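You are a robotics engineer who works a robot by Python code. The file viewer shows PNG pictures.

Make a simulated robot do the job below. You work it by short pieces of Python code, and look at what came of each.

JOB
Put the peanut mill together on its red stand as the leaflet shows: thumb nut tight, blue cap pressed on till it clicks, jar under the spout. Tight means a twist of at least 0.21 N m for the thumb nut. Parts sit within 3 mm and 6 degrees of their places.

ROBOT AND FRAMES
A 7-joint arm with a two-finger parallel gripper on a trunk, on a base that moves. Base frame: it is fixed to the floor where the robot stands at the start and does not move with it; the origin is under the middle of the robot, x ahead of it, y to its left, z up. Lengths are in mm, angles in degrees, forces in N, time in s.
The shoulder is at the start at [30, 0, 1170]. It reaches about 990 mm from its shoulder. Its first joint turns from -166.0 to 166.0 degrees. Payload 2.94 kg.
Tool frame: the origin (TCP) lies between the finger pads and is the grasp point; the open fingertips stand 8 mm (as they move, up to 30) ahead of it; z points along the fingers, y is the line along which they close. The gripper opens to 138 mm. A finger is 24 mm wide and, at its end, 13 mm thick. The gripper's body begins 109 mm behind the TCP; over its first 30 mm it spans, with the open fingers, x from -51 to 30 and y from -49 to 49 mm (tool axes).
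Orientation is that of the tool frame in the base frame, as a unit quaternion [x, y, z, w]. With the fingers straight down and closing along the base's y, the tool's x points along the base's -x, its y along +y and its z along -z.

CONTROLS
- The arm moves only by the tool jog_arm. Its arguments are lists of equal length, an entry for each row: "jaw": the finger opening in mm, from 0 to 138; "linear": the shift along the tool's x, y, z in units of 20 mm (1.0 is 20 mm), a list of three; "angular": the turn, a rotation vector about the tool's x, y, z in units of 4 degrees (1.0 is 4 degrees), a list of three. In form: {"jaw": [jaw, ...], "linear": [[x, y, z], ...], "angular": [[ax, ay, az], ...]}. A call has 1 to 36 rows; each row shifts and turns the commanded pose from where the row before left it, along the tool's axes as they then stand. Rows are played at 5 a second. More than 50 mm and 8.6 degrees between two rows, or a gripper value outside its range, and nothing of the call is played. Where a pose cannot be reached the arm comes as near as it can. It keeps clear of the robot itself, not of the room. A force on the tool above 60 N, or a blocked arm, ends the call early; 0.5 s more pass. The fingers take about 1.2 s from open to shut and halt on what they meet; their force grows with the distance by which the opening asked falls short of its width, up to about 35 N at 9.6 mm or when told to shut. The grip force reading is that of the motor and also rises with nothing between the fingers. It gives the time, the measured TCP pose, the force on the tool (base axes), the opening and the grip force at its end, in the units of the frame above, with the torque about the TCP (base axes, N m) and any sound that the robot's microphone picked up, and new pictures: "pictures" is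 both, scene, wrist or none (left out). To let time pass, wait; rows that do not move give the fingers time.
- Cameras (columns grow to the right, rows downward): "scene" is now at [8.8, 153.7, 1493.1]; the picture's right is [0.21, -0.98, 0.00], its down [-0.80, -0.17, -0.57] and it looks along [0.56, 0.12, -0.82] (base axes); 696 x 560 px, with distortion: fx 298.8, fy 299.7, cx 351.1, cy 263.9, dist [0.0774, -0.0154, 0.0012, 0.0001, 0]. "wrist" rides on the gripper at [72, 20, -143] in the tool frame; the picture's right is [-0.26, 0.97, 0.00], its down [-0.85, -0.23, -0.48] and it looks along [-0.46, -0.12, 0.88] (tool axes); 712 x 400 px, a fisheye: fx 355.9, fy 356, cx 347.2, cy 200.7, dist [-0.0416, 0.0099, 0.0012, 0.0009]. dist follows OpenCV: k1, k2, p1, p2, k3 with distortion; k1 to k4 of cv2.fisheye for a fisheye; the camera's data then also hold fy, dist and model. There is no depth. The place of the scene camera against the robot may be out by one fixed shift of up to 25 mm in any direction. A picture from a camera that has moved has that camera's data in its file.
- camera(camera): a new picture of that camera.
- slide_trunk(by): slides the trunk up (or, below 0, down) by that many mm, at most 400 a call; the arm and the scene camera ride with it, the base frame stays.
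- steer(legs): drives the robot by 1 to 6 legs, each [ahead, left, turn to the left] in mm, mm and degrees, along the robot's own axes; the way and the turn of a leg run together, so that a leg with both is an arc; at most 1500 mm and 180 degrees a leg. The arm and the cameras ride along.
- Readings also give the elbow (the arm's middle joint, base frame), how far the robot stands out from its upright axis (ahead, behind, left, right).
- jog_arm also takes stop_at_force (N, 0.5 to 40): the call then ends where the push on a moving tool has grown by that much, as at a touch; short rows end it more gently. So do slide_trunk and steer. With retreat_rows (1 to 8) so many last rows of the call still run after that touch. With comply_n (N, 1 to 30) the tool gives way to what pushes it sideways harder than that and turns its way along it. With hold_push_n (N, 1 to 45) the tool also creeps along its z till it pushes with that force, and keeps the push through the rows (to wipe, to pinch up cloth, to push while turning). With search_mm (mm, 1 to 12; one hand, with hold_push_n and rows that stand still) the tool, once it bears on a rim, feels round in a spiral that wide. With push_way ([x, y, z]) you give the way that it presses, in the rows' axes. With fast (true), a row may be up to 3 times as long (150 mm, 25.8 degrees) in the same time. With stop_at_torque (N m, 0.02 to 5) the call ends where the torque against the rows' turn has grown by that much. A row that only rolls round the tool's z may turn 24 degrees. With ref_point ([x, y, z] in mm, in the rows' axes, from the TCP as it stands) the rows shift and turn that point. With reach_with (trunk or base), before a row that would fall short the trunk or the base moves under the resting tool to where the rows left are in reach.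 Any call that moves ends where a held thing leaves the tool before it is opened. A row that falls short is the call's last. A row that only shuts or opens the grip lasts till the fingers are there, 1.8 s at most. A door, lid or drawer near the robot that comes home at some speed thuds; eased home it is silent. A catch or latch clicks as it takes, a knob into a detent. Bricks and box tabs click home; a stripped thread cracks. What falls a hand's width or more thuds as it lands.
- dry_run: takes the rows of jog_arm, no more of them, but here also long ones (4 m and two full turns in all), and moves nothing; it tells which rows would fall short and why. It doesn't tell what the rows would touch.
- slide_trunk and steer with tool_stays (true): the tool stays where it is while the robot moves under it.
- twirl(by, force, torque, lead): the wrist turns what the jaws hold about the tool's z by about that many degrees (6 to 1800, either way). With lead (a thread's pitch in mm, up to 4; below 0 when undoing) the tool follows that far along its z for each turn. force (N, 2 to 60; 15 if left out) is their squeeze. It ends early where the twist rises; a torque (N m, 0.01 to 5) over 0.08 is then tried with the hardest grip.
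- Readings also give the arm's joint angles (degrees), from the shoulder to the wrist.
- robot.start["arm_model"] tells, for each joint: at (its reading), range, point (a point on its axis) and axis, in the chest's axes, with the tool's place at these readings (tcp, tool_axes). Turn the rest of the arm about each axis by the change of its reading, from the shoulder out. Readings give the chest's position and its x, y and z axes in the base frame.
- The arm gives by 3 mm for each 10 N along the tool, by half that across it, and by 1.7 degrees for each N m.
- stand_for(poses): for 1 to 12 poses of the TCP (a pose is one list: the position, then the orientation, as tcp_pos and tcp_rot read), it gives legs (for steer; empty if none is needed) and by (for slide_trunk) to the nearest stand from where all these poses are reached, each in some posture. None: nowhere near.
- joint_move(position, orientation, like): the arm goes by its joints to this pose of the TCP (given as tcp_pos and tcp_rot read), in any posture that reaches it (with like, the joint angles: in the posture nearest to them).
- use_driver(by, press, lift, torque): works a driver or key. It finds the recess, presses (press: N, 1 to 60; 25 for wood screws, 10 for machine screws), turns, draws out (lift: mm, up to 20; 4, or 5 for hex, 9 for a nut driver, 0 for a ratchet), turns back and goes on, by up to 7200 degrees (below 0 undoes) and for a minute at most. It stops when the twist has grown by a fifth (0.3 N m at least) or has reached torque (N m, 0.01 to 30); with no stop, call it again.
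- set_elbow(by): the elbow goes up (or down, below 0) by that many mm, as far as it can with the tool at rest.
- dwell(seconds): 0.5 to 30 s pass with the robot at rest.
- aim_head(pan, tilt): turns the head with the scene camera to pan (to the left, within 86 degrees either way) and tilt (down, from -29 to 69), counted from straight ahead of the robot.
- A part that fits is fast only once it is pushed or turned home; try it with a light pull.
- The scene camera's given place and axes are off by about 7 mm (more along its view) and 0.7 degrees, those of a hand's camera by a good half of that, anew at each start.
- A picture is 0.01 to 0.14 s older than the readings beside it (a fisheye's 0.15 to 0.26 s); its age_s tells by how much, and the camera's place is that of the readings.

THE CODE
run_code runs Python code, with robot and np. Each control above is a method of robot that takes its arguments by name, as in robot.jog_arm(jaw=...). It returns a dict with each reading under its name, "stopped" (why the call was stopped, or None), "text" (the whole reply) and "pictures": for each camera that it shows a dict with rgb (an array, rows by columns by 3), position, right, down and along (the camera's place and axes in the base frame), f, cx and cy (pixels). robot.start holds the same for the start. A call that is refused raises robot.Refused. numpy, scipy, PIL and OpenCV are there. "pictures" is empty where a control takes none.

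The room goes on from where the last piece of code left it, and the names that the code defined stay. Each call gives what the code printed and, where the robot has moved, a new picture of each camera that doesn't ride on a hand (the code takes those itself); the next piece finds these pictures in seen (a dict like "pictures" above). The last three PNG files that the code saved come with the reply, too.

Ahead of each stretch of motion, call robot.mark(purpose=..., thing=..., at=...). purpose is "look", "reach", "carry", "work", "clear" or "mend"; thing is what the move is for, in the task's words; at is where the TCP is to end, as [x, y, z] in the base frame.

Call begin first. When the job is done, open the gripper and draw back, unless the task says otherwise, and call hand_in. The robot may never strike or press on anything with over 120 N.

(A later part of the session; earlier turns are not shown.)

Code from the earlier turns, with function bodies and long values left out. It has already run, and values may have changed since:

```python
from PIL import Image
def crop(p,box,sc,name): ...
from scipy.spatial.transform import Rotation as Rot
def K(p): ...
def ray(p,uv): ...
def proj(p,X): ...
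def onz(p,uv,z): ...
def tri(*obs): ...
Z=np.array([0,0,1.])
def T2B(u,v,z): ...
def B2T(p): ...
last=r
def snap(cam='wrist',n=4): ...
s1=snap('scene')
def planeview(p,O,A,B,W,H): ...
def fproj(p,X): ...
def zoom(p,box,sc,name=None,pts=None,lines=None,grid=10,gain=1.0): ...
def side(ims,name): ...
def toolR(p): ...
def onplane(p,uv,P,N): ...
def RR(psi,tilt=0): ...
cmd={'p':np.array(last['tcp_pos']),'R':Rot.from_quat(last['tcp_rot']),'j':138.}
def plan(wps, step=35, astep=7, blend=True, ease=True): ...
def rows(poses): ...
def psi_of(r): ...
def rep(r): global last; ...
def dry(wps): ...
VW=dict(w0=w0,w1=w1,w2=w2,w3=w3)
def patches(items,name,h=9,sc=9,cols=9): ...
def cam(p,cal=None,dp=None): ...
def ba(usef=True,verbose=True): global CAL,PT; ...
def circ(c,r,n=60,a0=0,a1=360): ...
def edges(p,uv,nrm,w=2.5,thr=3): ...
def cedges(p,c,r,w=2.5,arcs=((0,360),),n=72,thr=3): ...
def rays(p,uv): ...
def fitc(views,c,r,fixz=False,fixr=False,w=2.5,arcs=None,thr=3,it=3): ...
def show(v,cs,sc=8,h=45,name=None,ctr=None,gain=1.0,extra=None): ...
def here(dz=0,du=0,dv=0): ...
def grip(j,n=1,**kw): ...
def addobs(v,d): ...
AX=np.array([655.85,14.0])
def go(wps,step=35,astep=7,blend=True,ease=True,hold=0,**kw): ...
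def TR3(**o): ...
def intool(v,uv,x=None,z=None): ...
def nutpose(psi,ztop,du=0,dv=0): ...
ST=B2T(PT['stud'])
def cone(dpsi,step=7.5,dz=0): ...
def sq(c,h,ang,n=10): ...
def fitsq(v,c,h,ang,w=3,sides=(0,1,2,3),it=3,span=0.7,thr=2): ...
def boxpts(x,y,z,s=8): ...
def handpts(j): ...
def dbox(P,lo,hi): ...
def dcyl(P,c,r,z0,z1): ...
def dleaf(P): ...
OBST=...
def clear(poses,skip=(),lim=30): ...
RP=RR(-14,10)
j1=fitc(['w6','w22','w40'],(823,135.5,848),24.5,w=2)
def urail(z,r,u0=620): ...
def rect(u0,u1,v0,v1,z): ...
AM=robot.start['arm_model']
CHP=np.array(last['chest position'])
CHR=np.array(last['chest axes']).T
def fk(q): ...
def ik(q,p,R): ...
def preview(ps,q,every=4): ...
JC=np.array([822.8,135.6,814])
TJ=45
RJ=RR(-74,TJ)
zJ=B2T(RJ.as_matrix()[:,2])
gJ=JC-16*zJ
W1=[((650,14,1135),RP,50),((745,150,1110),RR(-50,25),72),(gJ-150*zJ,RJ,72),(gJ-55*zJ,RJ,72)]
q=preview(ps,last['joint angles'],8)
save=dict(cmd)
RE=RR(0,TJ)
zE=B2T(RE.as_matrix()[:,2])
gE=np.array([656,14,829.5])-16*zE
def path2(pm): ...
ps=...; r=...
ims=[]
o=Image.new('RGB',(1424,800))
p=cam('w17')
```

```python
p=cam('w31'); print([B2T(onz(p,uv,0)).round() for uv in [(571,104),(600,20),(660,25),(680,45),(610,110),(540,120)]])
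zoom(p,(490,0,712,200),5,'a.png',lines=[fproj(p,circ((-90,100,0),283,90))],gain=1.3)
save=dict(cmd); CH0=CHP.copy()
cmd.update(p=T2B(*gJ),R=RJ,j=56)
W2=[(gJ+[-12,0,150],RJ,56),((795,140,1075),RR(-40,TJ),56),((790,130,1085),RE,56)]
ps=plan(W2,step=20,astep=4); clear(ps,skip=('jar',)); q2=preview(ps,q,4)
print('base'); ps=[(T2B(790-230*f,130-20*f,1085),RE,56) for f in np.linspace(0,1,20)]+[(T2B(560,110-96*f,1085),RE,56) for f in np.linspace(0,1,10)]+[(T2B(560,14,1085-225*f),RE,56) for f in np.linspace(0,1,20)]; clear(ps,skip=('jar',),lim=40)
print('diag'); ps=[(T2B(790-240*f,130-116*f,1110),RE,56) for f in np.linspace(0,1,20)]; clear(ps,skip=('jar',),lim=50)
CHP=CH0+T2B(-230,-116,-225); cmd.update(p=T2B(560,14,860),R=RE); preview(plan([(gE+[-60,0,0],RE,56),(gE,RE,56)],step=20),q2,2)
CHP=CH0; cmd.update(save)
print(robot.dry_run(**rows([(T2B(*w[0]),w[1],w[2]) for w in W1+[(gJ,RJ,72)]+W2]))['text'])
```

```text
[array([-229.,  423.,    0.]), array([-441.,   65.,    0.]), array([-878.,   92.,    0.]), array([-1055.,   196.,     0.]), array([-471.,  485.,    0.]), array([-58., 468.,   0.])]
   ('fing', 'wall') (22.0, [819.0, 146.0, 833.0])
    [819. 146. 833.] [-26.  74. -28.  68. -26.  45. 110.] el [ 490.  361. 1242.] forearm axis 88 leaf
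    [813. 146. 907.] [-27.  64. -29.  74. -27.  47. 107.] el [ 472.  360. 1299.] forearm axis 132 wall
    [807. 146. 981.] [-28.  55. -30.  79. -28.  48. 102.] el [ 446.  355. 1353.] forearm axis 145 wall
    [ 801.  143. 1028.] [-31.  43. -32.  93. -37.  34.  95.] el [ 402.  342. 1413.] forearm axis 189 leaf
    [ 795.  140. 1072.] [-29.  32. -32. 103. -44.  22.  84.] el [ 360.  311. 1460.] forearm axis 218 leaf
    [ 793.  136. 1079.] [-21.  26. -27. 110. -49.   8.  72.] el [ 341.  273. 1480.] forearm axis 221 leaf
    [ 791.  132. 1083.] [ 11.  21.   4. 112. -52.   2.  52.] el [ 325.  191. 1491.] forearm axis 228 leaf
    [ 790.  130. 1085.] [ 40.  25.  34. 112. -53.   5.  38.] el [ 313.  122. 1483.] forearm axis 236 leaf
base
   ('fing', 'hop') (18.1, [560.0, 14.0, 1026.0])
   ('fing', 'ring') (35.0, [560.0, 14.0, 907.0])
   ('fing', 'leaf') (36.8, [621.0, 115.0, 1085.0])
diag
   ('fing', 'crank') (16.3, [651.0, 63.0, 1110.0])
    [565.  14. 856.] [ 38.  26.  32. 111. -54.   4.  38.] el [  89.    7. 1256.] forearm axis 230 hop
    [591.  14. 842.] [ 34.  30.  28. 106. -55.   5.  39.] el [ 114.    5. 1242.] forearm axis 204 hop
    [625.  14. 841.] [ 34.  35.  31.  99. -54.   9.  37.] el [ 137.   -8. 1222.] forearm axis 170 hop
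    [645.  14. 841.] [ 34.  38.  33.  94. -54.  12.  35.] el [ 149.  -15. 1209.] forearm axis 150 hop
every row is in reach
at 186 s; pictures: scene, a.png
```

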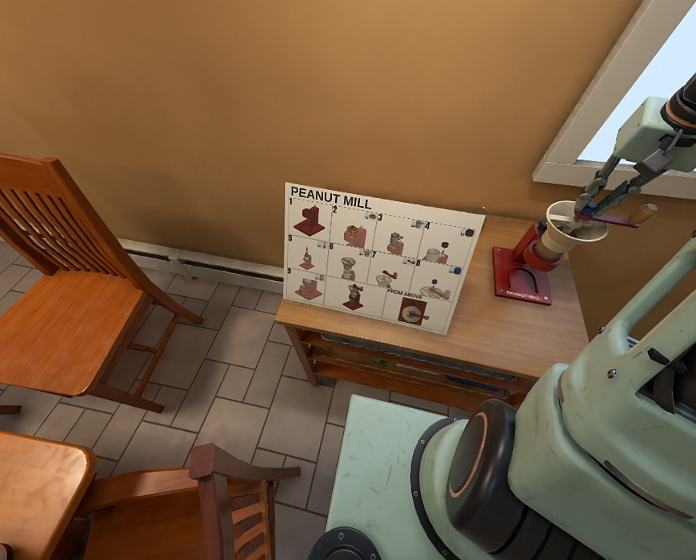

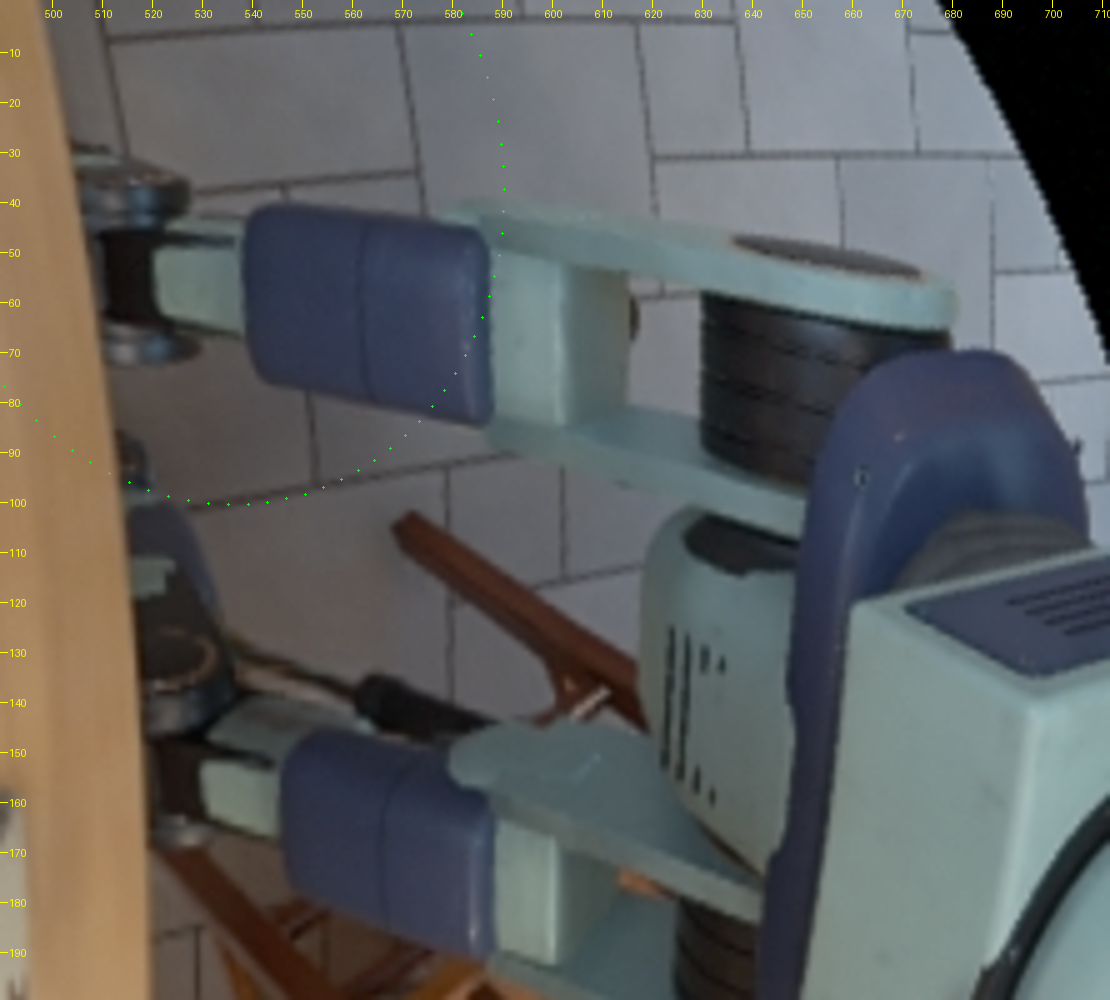

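```python
robot.mark(purpose='clear',thing='blue cap',at=T2B(650,14,1130).tolist())
grip(34)
go([((648,15,1130),RP,50)],step=20)
VW['w45']=snap(n=3)
robot.mark(purpose='reach',thing='jar',at=T2B(*gJ).tolist())
W1=[((745,150,1115),RR(-50,25),72),(gJ-150*zJ,RJ,72),(gJ-65*zJ,RJ,72)]
clear(plan(W1,step=20,astep=4))
go(W1,step=30,astep=6)
VW['w46']=snap(); v='w46'
j2=fitc([v],j1[:3],25,w=3,fixz=True)
j3=fitc([v],np.r_[j1[:2],781],28,w=3,fixz=True,fixr=True,arcs={v:((20,170),)})
crop(VW[v],(0,0,712,400),2,'a.png')
side([show(v,[j2,j3,np.r_[j2[:2],833,28]],5,85,ctr=(345,150)),zoom(VW['w45'],(230,60,430,230),4,gain=1.3)],'b.png')
```

```text
t 186.6 tcp [ 653.74   13.2  1081.6 ] cmd [ 652.35   13.56 1081.  ] psi -13.8 zax [  9.64  -2.45 -56.43] F [-0.25 -0.13 -0.7 ] M [0.   0.04 0.  ] grip 34.0 0.0 stop None
   q [19.4, 21.5, -6.2, 98.3, 5.3, 50.5, -14.0] elbow [ 318.35  163.88 1490.6 ]
   >> mean force: [0.09, 0.15, -1.12]
   >> joints allow a turn about the tool's z of: [230.0, -210.0]
t 188.2 tcp [ 648.06   14.81 1129.4 ] cmd [ 648.   15. 1130.] psi -13.9 zax [  9.85  -2.52 -56.39] F [ 0.57  0.12 -0.3 ] M [-0.01 -0.01  0.03] grip 50.4 0.1 stop None
   q [19.1, 17.9, -6.5, 95.2, 4.6, 57.1, -13.2] elbow [ 297.8   172.11 1502.5 ]
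   >> joints allow a turn about the tool's z of: [230.0, -170.0]
   ('fing', 'jar') (19.3, [807.0, 191.0, 871.0])
   ('fing', 'wall') (26.3, [807.0, 191.0, 871.0])
   ('fing', 'crank') (29.8, [688.0, 71.0, 1124.0])
t 192.5 tcp [807.05 190.08 869.9 ] cmd [807.01 190.66 871.28] psi -74.1 zax [ 11.21 -39.   -40.45] F [0.13 0.38 0.  ] M [-0.03  0.02 -0.02] grip 73.0 0.1 stop None
   q [-30.9, 69.1, -29.3, 70.9, -24.1, 48.2, 110.4] elbow [ 472.08  385.39 1274.1 ]
   >> joints allow a turn about the tool's z of: [100.0, -300.0]
   circle [820.63 132.86 849.9   25.82] n [59] med px 0.48
   circle [823.   136.24 781.    28.  ] n [26] med px 0.50
at 192 s; pictures: scene, a.png, b.png
```

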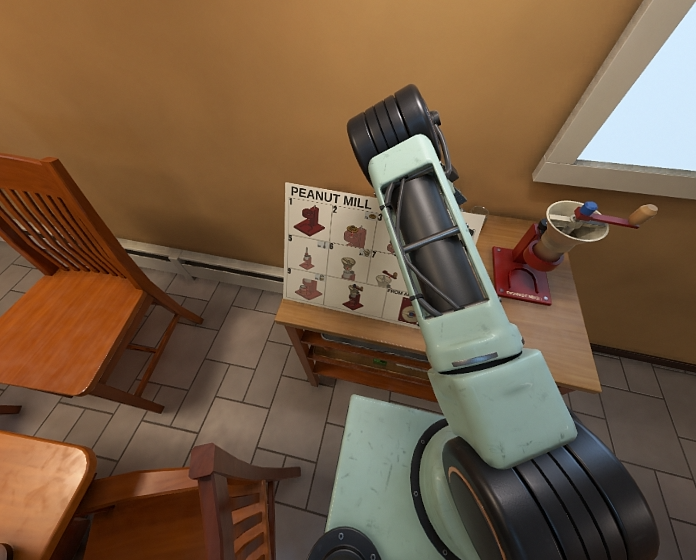

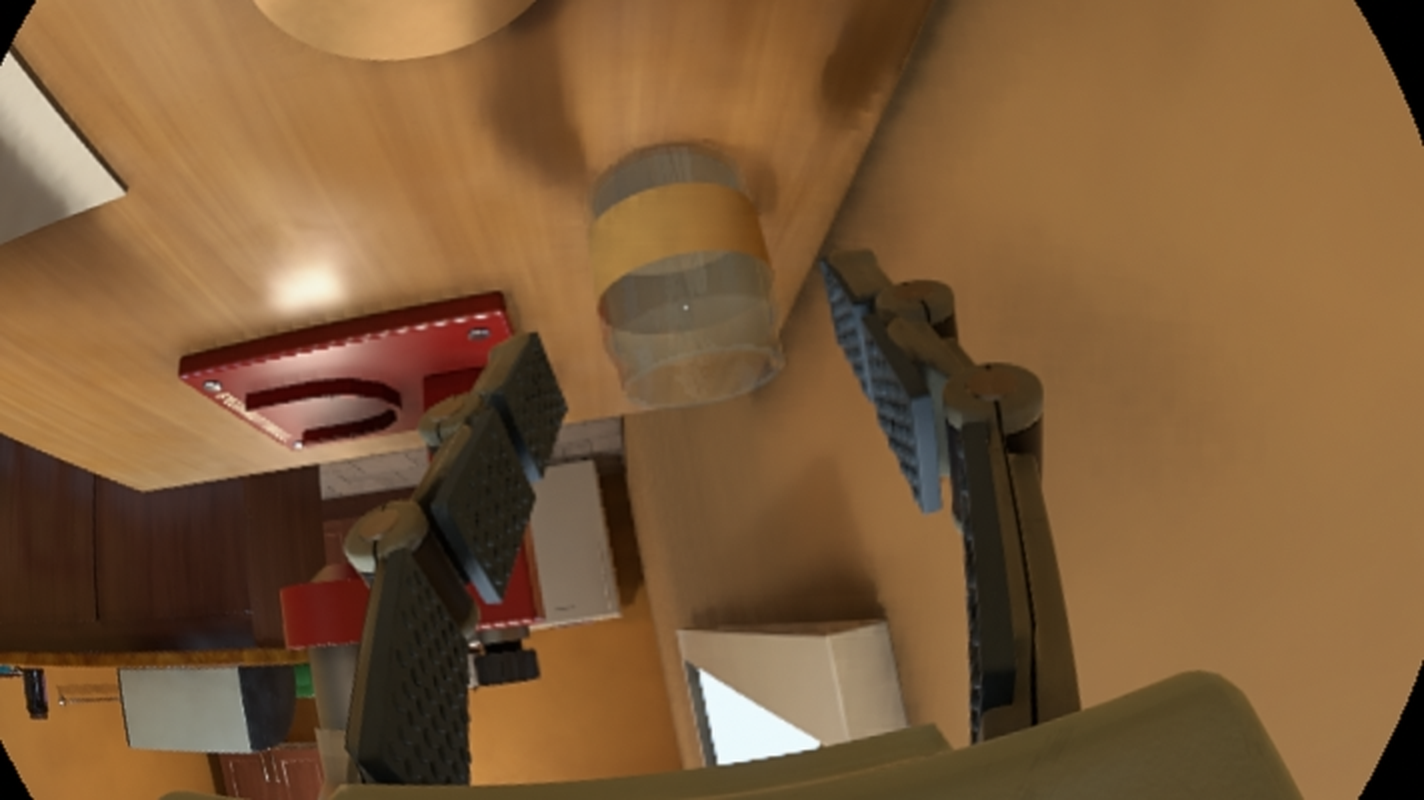

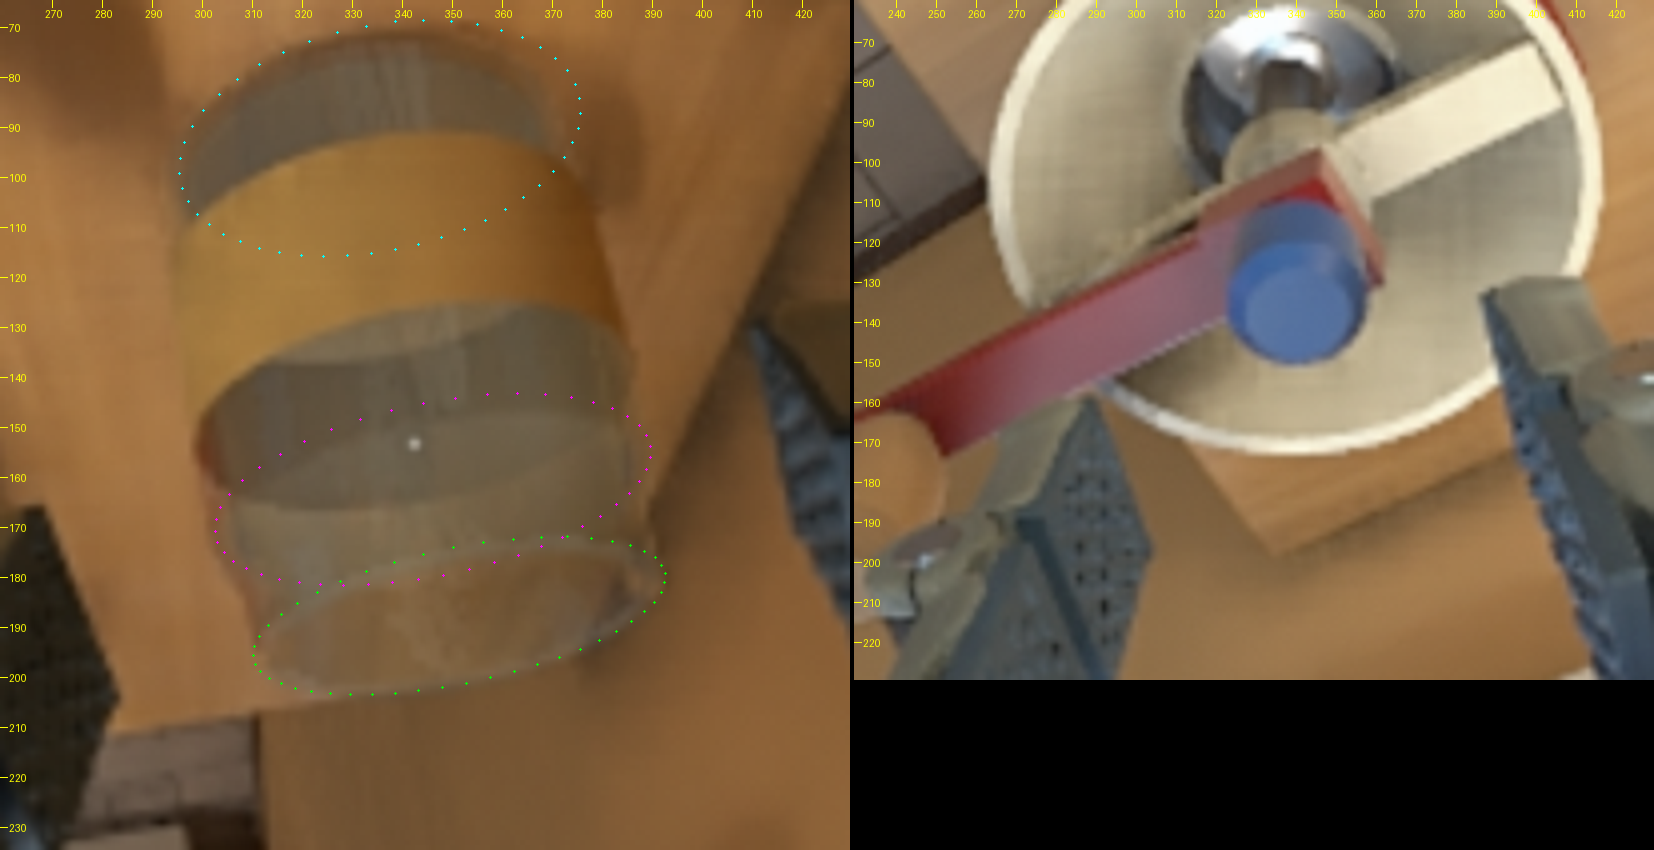

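```python
arcsJ={'w46':((25,165),),'w40':((150,300),),'w22':((50,190),),'w14':((60,160),)}
l1=fitc(['w46','w40','w14'],(822.8,135.6,818),28.2,w=4,arcs=arcsJ)
l0=fitc(['w46','w40'],np.r_[l1[:2],796],28.2,w=4,arcs=arcsJ)
l1b=fitc(['w46'],l1[:3],l1[3],w=2,arcs=arcsJ,fixr=True)
side([show(v,[l0,l1],5,70,ctr=(343,135)),show(v,[np.r_[AX,877,10],np.r_[AX,887,37],np.r_[ST[:2],919,13],np.r_[ST[:2],938,14]],6,75,ctr=(205,310),gain=1.7)],'a.png')
```

```text
circle [822.46 137.1  819.9   29.21] n [1, 30, 7] med px 0.17
   circle [820.11 135.84 798.14  28.16] n [27, 28] med px 0.29
   circle [822.43 137.07 819.94  29.21] n [1] med px 0.00
at 192 s; pictures: a.png
```

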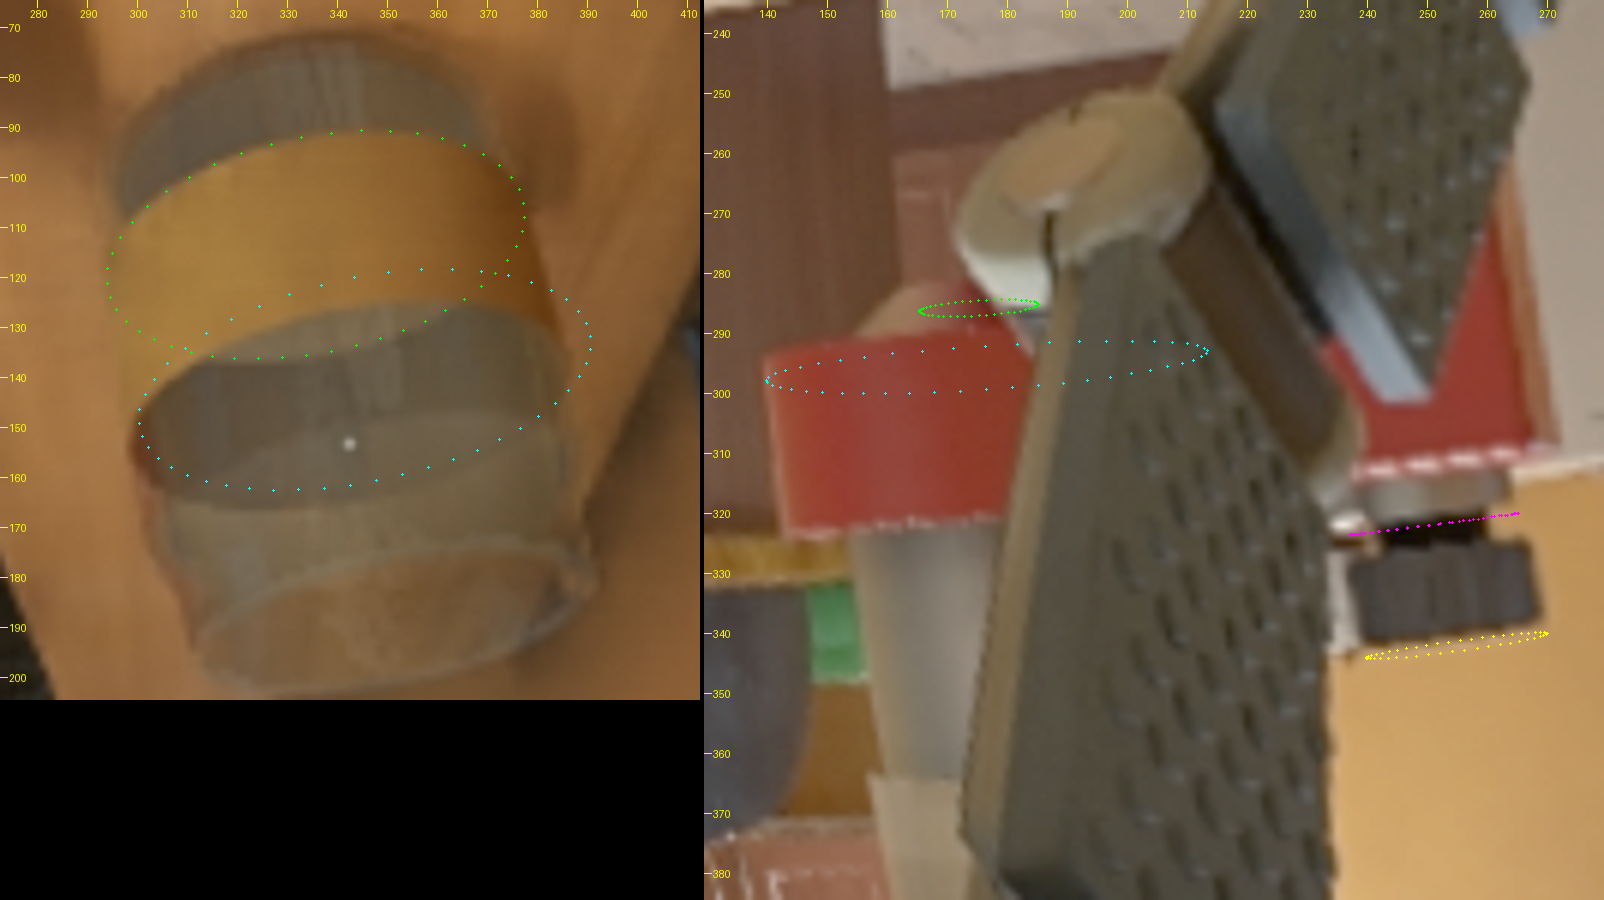

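```python
JC=np.array([820.6,135.3,813.5]); gJ=JC-16*zJ
r=go([(gJ,RJ,72)],step=14)
if not r['stopped']: grip(48,2)
VW['w47']=snap(); v='w47'; t=B2T(VW[v]['tcp'])
l0=fitc([v],np.r_[JC[:2],798],28.2,w=4,arcs={v:((45,150),)},fixr=True)
l1=fitc([v],np.r_[JC[:2],823],28.2,w=4,arcs={v:((45,150),(230,320))},fixr=True)
j2=fitc([v],np.r_[JC[:2],850],25.5,w=3,fixr=True)
show(v,[l0,l1,j2],5,95,'a.png',ctr=(343,170),gain=1.3)
```

```text
t 194.3 tcp [818.29 145.   823.5 ] cmd [817.48 146.18 824.81] psi -74.2 zax [ 11.13 -39.06 -40.42] F [ 0.48  0.79 -0.1 ] M [ 0.01 -0.01  0.02] grip 73.0 0.1 stop None
   q [-26.1, 75.1, -29.7, 67.4, -24.1, 43.8, 110.0] elbow [ 492.07  364.58 1236.1 ]
   >> joints allow a turn about the tool's z of: [100.0, -300.0]
t 195.2 tcp [818.29 145.   823.8 ] cmd [817.48 146.18 824.81] psi -74.2 zax [ 11.13 -39.06 -40.42] F [ 0.92  0.53 -0.2 ] M [-0.01  0.03  0.03] grip 54.5 21.1 stop None
   q [-26.1, 75.1, -29.7, 67.4, -24.1, 43.8, 110.0] elbow [ 492.07  364.58 1236.1 ]
   >> mean force: [0.13, 0.01, 0.17]
   >> joints allow a turn about the tool's z of: [100.0, -300.0]
   circle [820.49 138.21 800.13  28.2 ] n [21] med px 0.22
   circle [820.65 138.71 824.36  28.2 ] n [39] med px 0.50
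   circle [820.06 133.99 851.25  25.5 ] n [55] med px 1.88
at 195 s; pictures: scene, a.png
```

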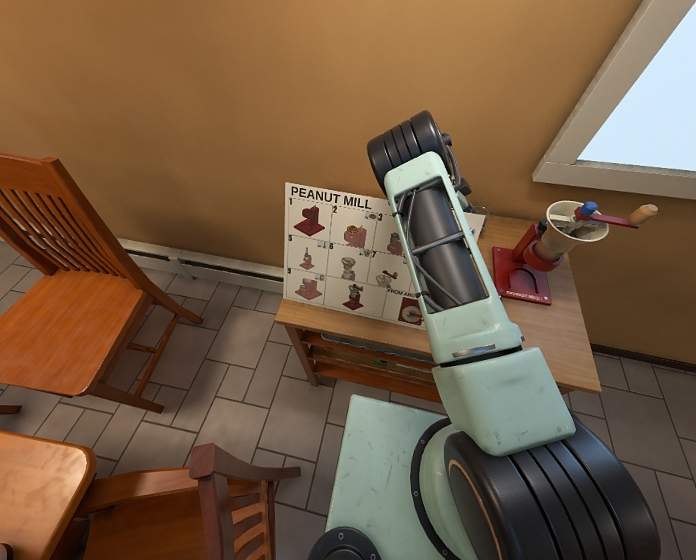

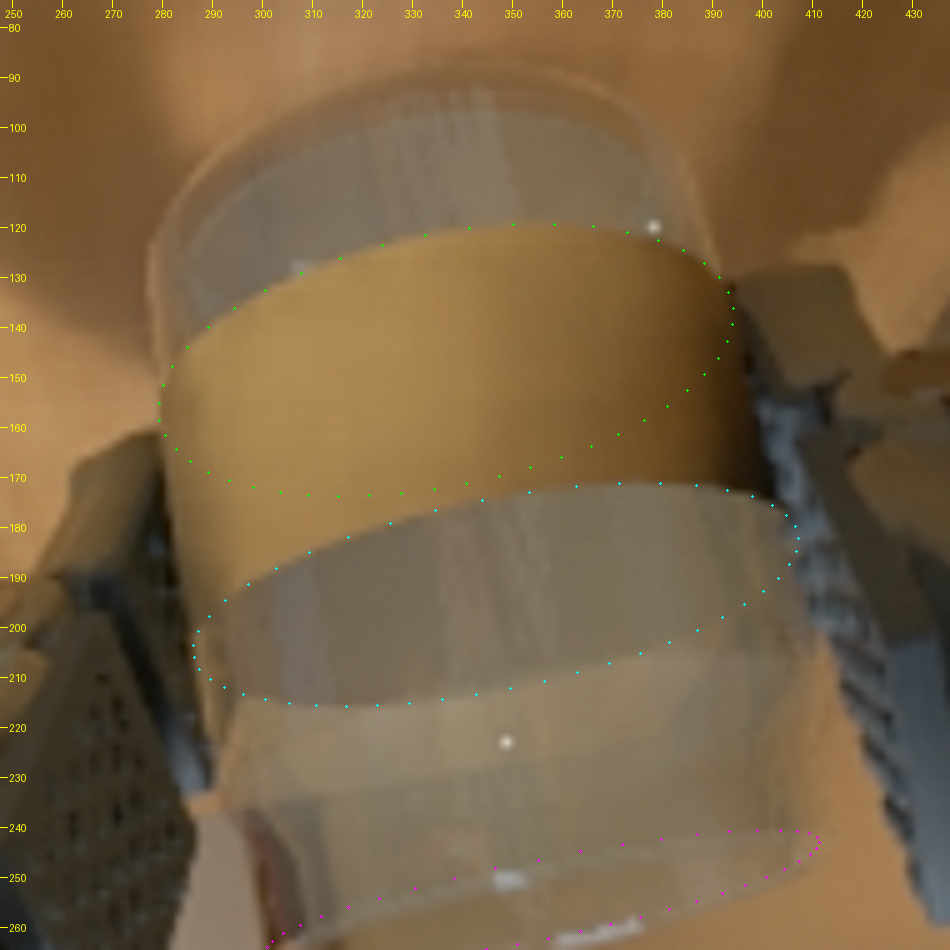

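```python
RE=RR(-15,TJ); zE=B2T(RE.as_matrix()[:,2]); gE=np.array([656,14,829])-15.5*zE
W2=[(gJ+[-6,2,160],RJ,48),((812,160,1100),RR(-45,TJ),48),((815,165,1135),RE,48)]
ps=plan(W2,step=20,astep=4); clear([(a,b,56) for a,b,_ in ps],skip=('jar',)); preview(ps,last['joint angles'],6)
print(robot.dry_run(**rows(plan(W2,step=30,astep=5)))['text'])
robot.mark(purpose='carry',thing='jar',at=T2B(*gE).tolist())
go(W2,step=30,astep=5)
VW['w48']=snap(n=2); crop(VW['w48'],(0,0,712,400),2,'a.png'); print(last['robot x, y, heading'],last['stands out'])
```

```text
('fing', 'wall') (23.8, [817.0, 146.0, 833.0])
    [817. 146. 833.] [-26.  74. -30.  68. -24.  44. 109.] el [ 488.  365. 1241.] forearm axis 86 leaf
    [813. 148. 945.] [-28.  60. -31.  75. -25.  49. 104.] el [ 461.  361. 1321.] forearm axis 132 wall
    [ 812.  154. 1046.] [-31.  44. -32.  88. -32.  40.  92.] el [ 405.  346. 1408.] forearm axis 180 wall
    [ 813.  162. 1112.] [-27.  28. -28.  99. -39.  25.  73.] el [ 347.  297. 1471.] forearm axis 236 wall
    [ 815.  165. 1135.] [ -6.  20.  -8. 104. -32.  14.  43.] el [ 320.  232. 1495.] forearm axis 263 wall
every row is in reach
t 199.5 tcp [ 814.61  164.72 1134.  ] cmd [ 815.  165. 1135.] psi -15.0 zax [ 39.03 -10.38 -40.65] F [ 0.26  0.76 -1.4 ] M [ 0.02 -0.05 -0.01] grip 54.5 21.3 stop None
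   q [-4.8, 20.3, -7.5, 104.2, -31.6, 13.8, 42.0] elbow [ 319.27  232.09 1493.3 ]
   >> joints allow a turn about the tool's z of: [210.0, -240.0]
[57.6, 254.7, 18.6] [718.0, 283.0, 283.0, 283.0]
at 199 s; pictures: scene, a.png
```

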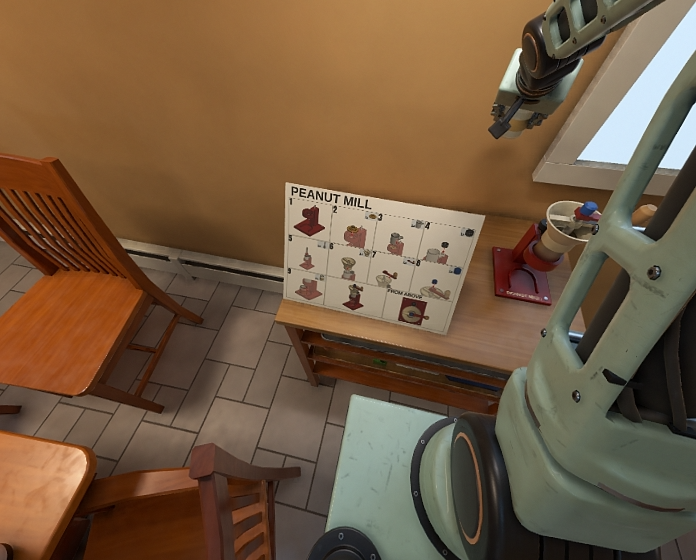

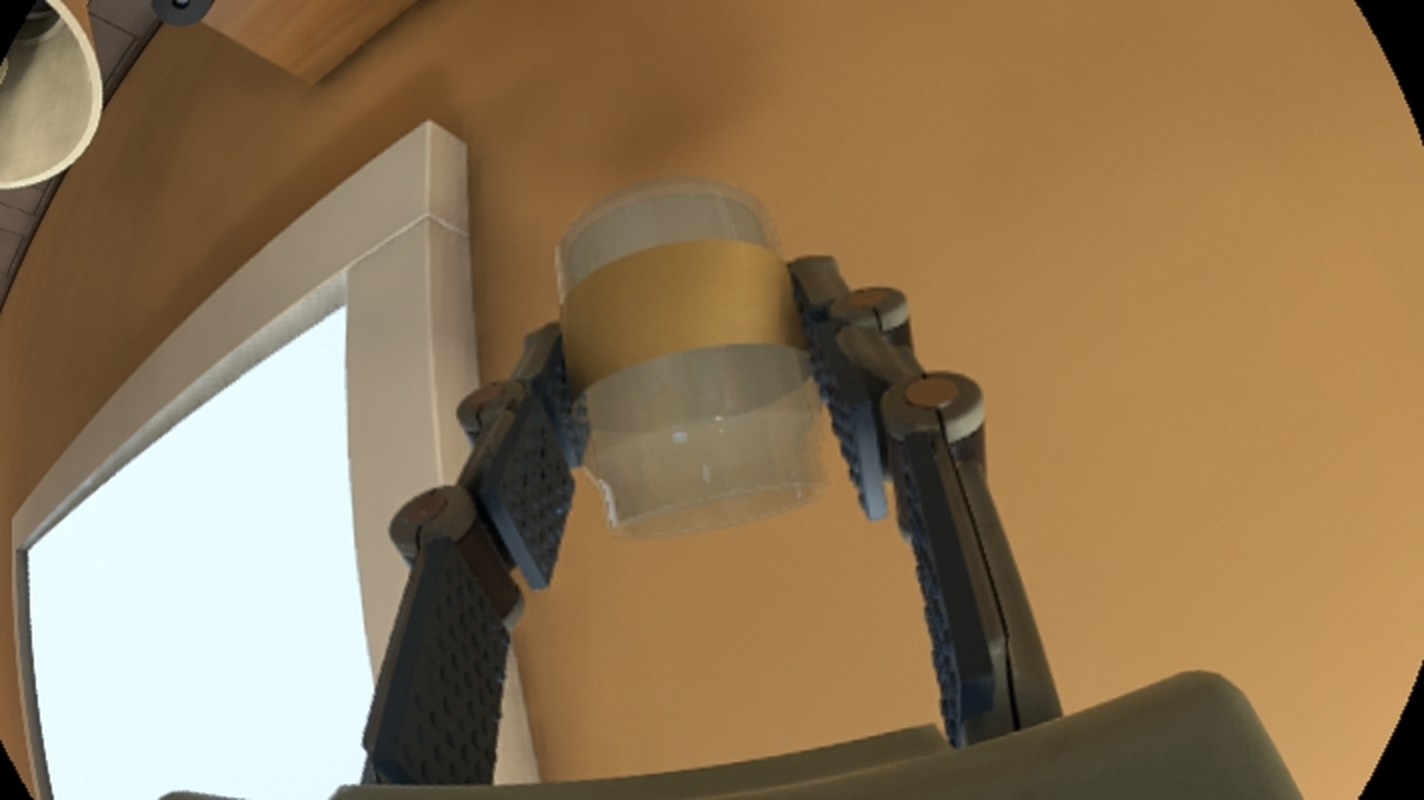

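```python
r=robot.steer(legs=[[-275,-148,0]])
cmd.update(p=np.array(r['tcp_pos']),R=Rot.from_quat(r['tcp_rot'])); rep(r); print(r['robot x, y, heading'],r['trunk travel left (down, up)'])
t=B2T(cmd['p']); clear([(cmd['p']-Z*d,cmd['R'],56) for d in np.linspace(0,280,30)],skip=('jar',),lim=50)
```

```text
t 201.8 tcp [ 543.57   13.64 1136.  ] cmd [ 543.57   13.64 1136.  ] psi -15.0 zax [ 39.23 -10.37 -40.46] F [ 0.09 -0.03 -0.6 ] M [0.04 0.04 0.  ] grip 54.5 21.1 stop None
   q [-5.5, 20.2, -8.2, 104.4, -32.1, 13.4, 42.8] elbow [  49.53   83.   1498.  ]
[-151.1, 24.8, 19.0] [-390.0, 63.0]
   ('fing', 'hop') (24.8, [544.0, 14.0, 1030.0])
   ('fing', 'ring') (41.8, [544.0, 14.0, 904.0])
   ('fing', 'plate') (42.4, [544.0, 14.0, 856.0])
   ('fing', 'barrel') (47.8, [544.0, 14.0, 933.0])
at 202 s; pictures: scene
```

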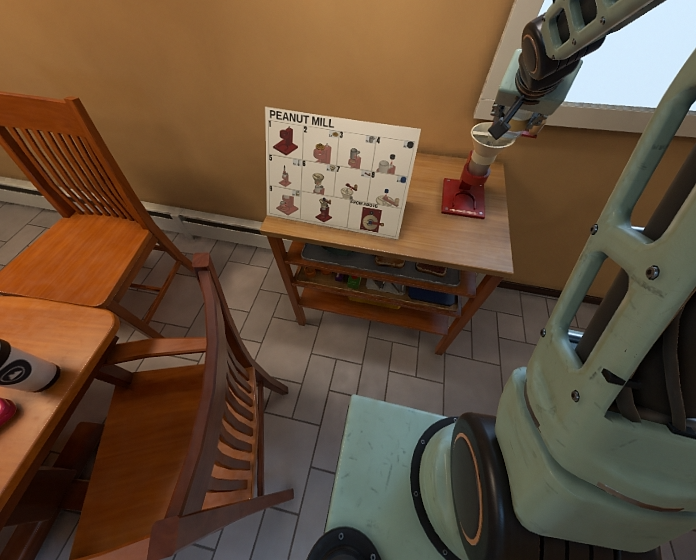

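```python
VW['w49']=snap(n=2); v='w49'
p=cam(v); zoom(p,(0,0,712,400),2,'a.png',lines=[fproj(p,circ((656.5,13,1021),54,90)),fproj(p,circ((656.2,12.5,1061),9,30))],pts=fproj(p,PT['win']),grid=0)
```

```text
at 202 s; pictures: a.png
```

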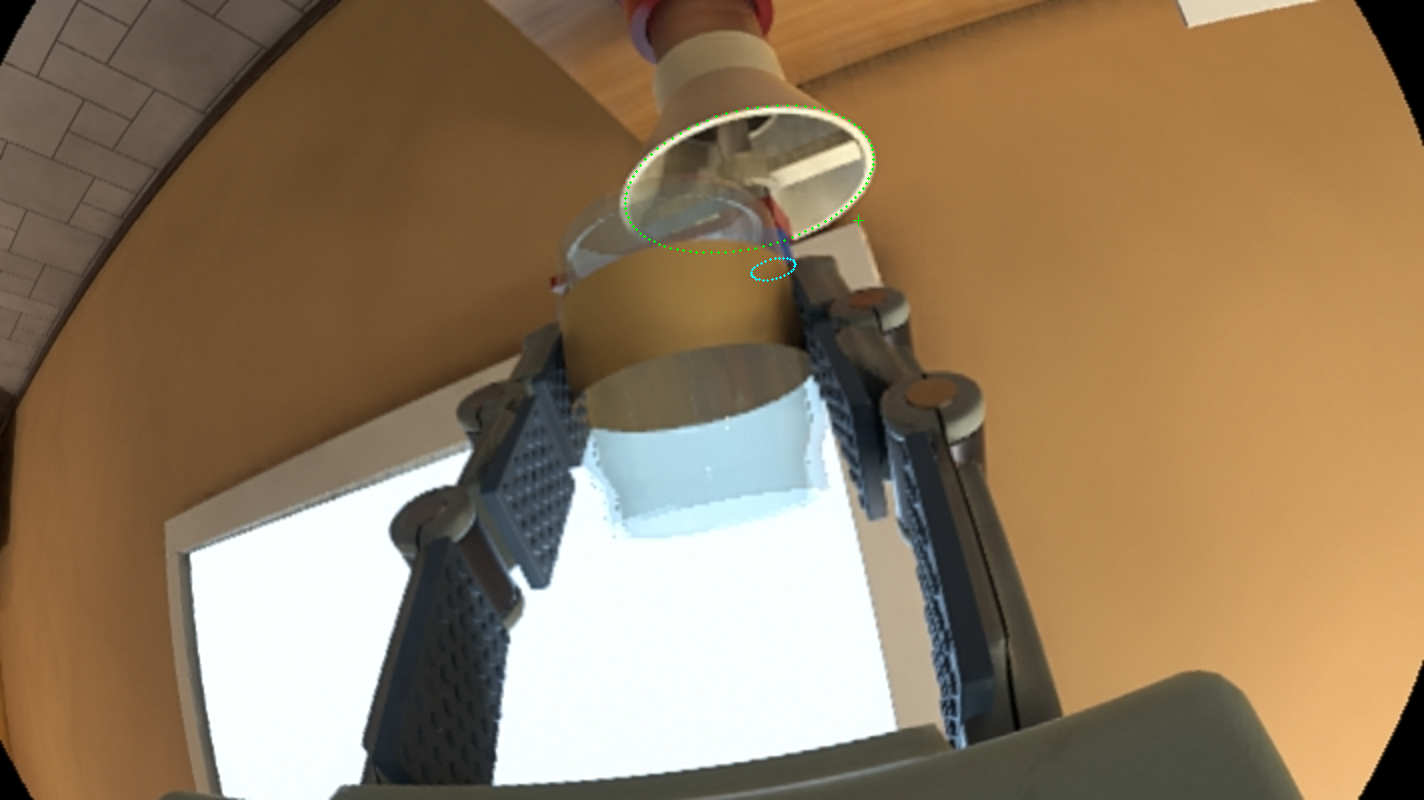

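```python
r=robot.slide_trunk(by=-272)
cmd.update(p=np.array(r['tcp_pos']),R=Rot.from_quat(r['tcp_rot'])); rep(r); print(r['stands out'])
VW['w50']=snap(); v='w50'; p=cam(v)
print(fproj(p,[PT[k] for k in('scrNL','scrNR','scrFL','scrFR','lbase')]))
zoom(p,(180,0,520,280),4,'a.png',lines=[fproj(p,e) for e in (urail(793,29.5),urail(799.5,29.5),rect(596,755,-50,78,793),circ((656,14,883),37),circ((656,14,875),10,20))],pts=fproj(p,[PT[k] for k in('scrNL','scrNR','scrFL','scrFR','lbase')]),gain=1.3,grid=20)
```

```text
t 205.7 tcp [542.17  12.32 863.7 ] cmd [542.17  12.32 863.7 ] psi -15.1 zax [ 39.22 -10.41 -40.46] F [ 0.28 -0.1  -0.4 ] M [-0.03  0.01 -0.02] grip 54.5 20.9 stop None
   q [-5.6, 20.2, -8.4, 104.5, -31.9, 13.4, 42.6] elbow [  49.37   82.53 1224.1 ]
[718.0, 283.0, 283.0, 283.0]
[[440.5   88.03]
 [304.38 143.09]
 [467.12 152.7 ]
 [373.02 186.4 ]
 [592.18  55.17]]
at 206 s; pictures: scene, a.png
```

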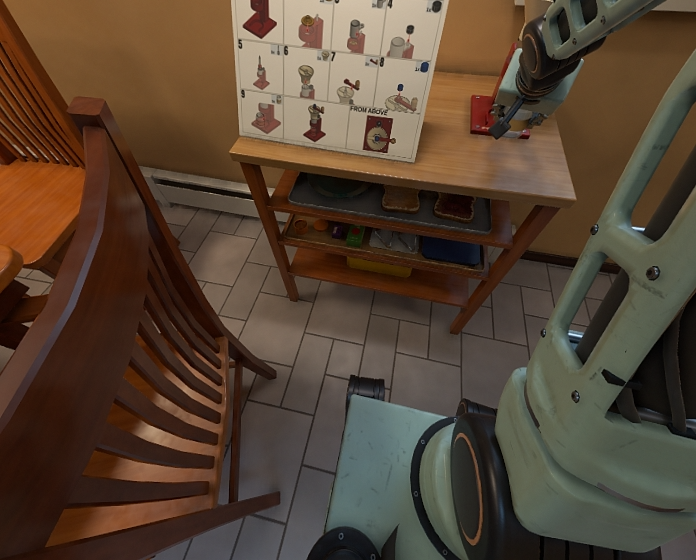

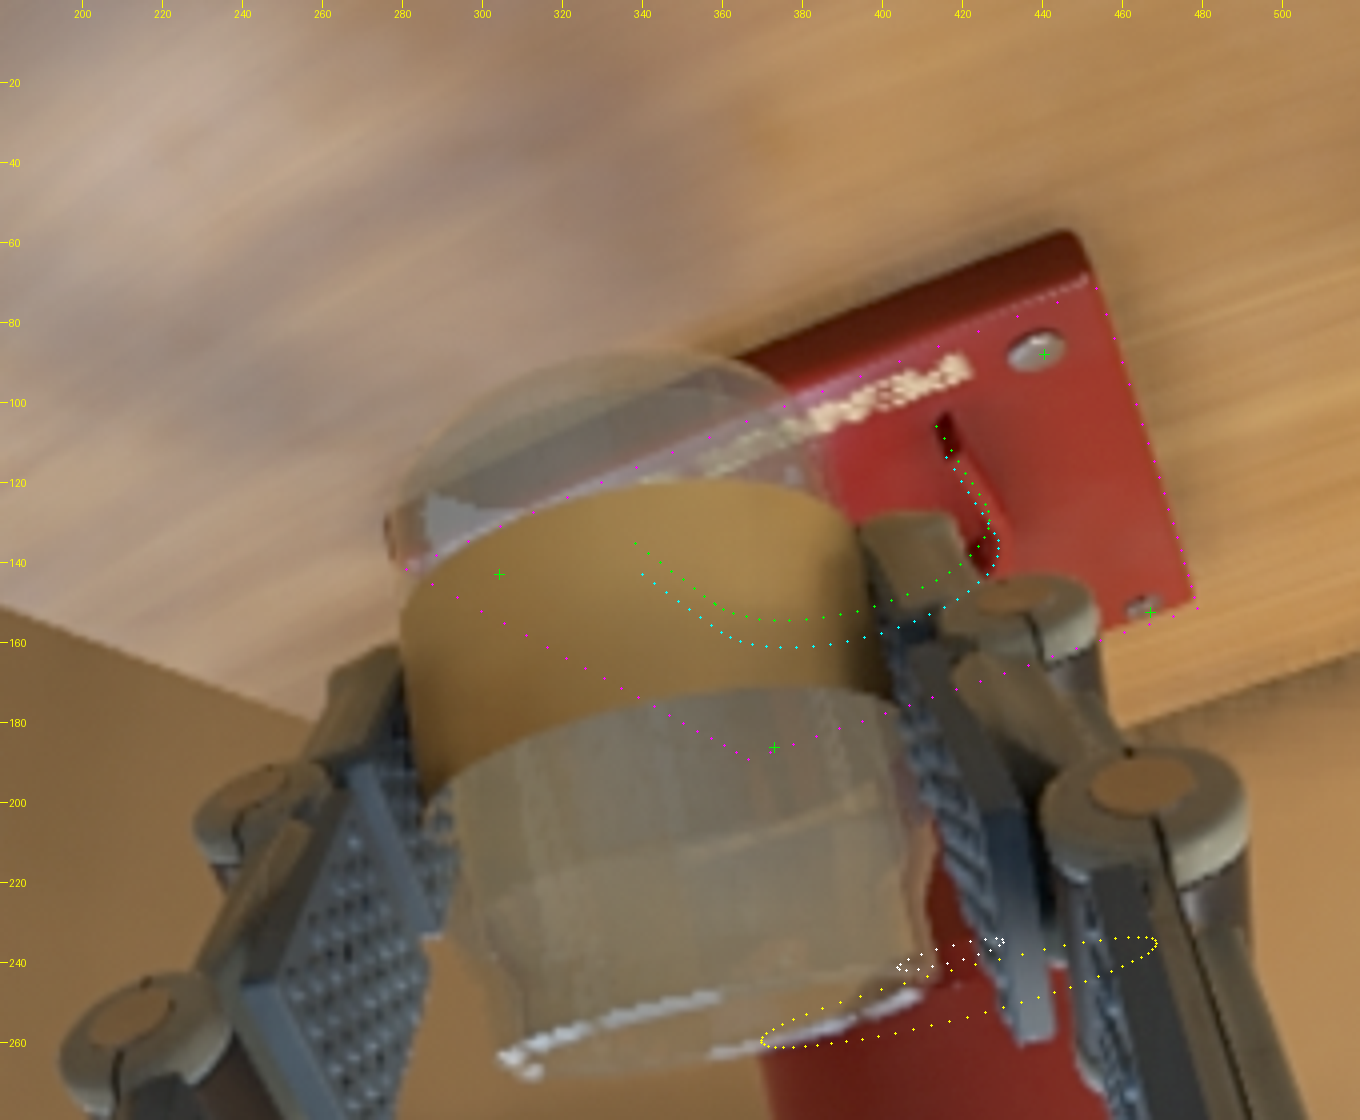

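```python
cmd['p']=cmd['p']+T2B(0.4,0.4,0)
go([((565,15.5,843),RE,48),((600,15.5,840),RE,48)],step=14)
VW['w51']=snap(); v='w51'; p=cam(v)
P_=fproj(p,[PT[k] for k in('scrNL','scrNR','scrFL','scrFR','lbase')]);print(P_)
zoom(p,(200,30,540,310),4,'a.png',lines=[fproj(p,e) for e in (urail(793,29.5),urail(799.5,29.5),rect(596,755,-50,78,793),circ((656,14,883),37),circ((656,14,875),10,20))],pts=P_,gain=1.3,grid=20)
patches([(k,p,uv) for k,uv in zip(('scrNL','scrNR','scrFL','scrFR','lbase'),P_)],'b.png',h=14,sc=8,cols=5)
```

```text
t 207.5 tcp [599.75  16.8  838.7 ] cmd [600.   15.5 840. ] psi -15.0 zax [ 39.21 -10.43 -40.46] F [-0.92  0.1  -0.6 ] M [-0.03  0.03  0.  ] grip 54.5 21.5 stop None
   q [-3.4, 29.9, -5.9, 93.2, -29.9, 15.0, 41.0] elbow [ 103.47   82.06 1192.6 ]
   >> joints allow a turn about the tool's z of: [210.0, -240.0]
[[424.03  77.77]
 [251.65 152.08]
 [462.74 160.35]
 [350.3  199.71]
 [618.63  40.67]]
at 207 s; pictures: scene, a.png, b.png
```

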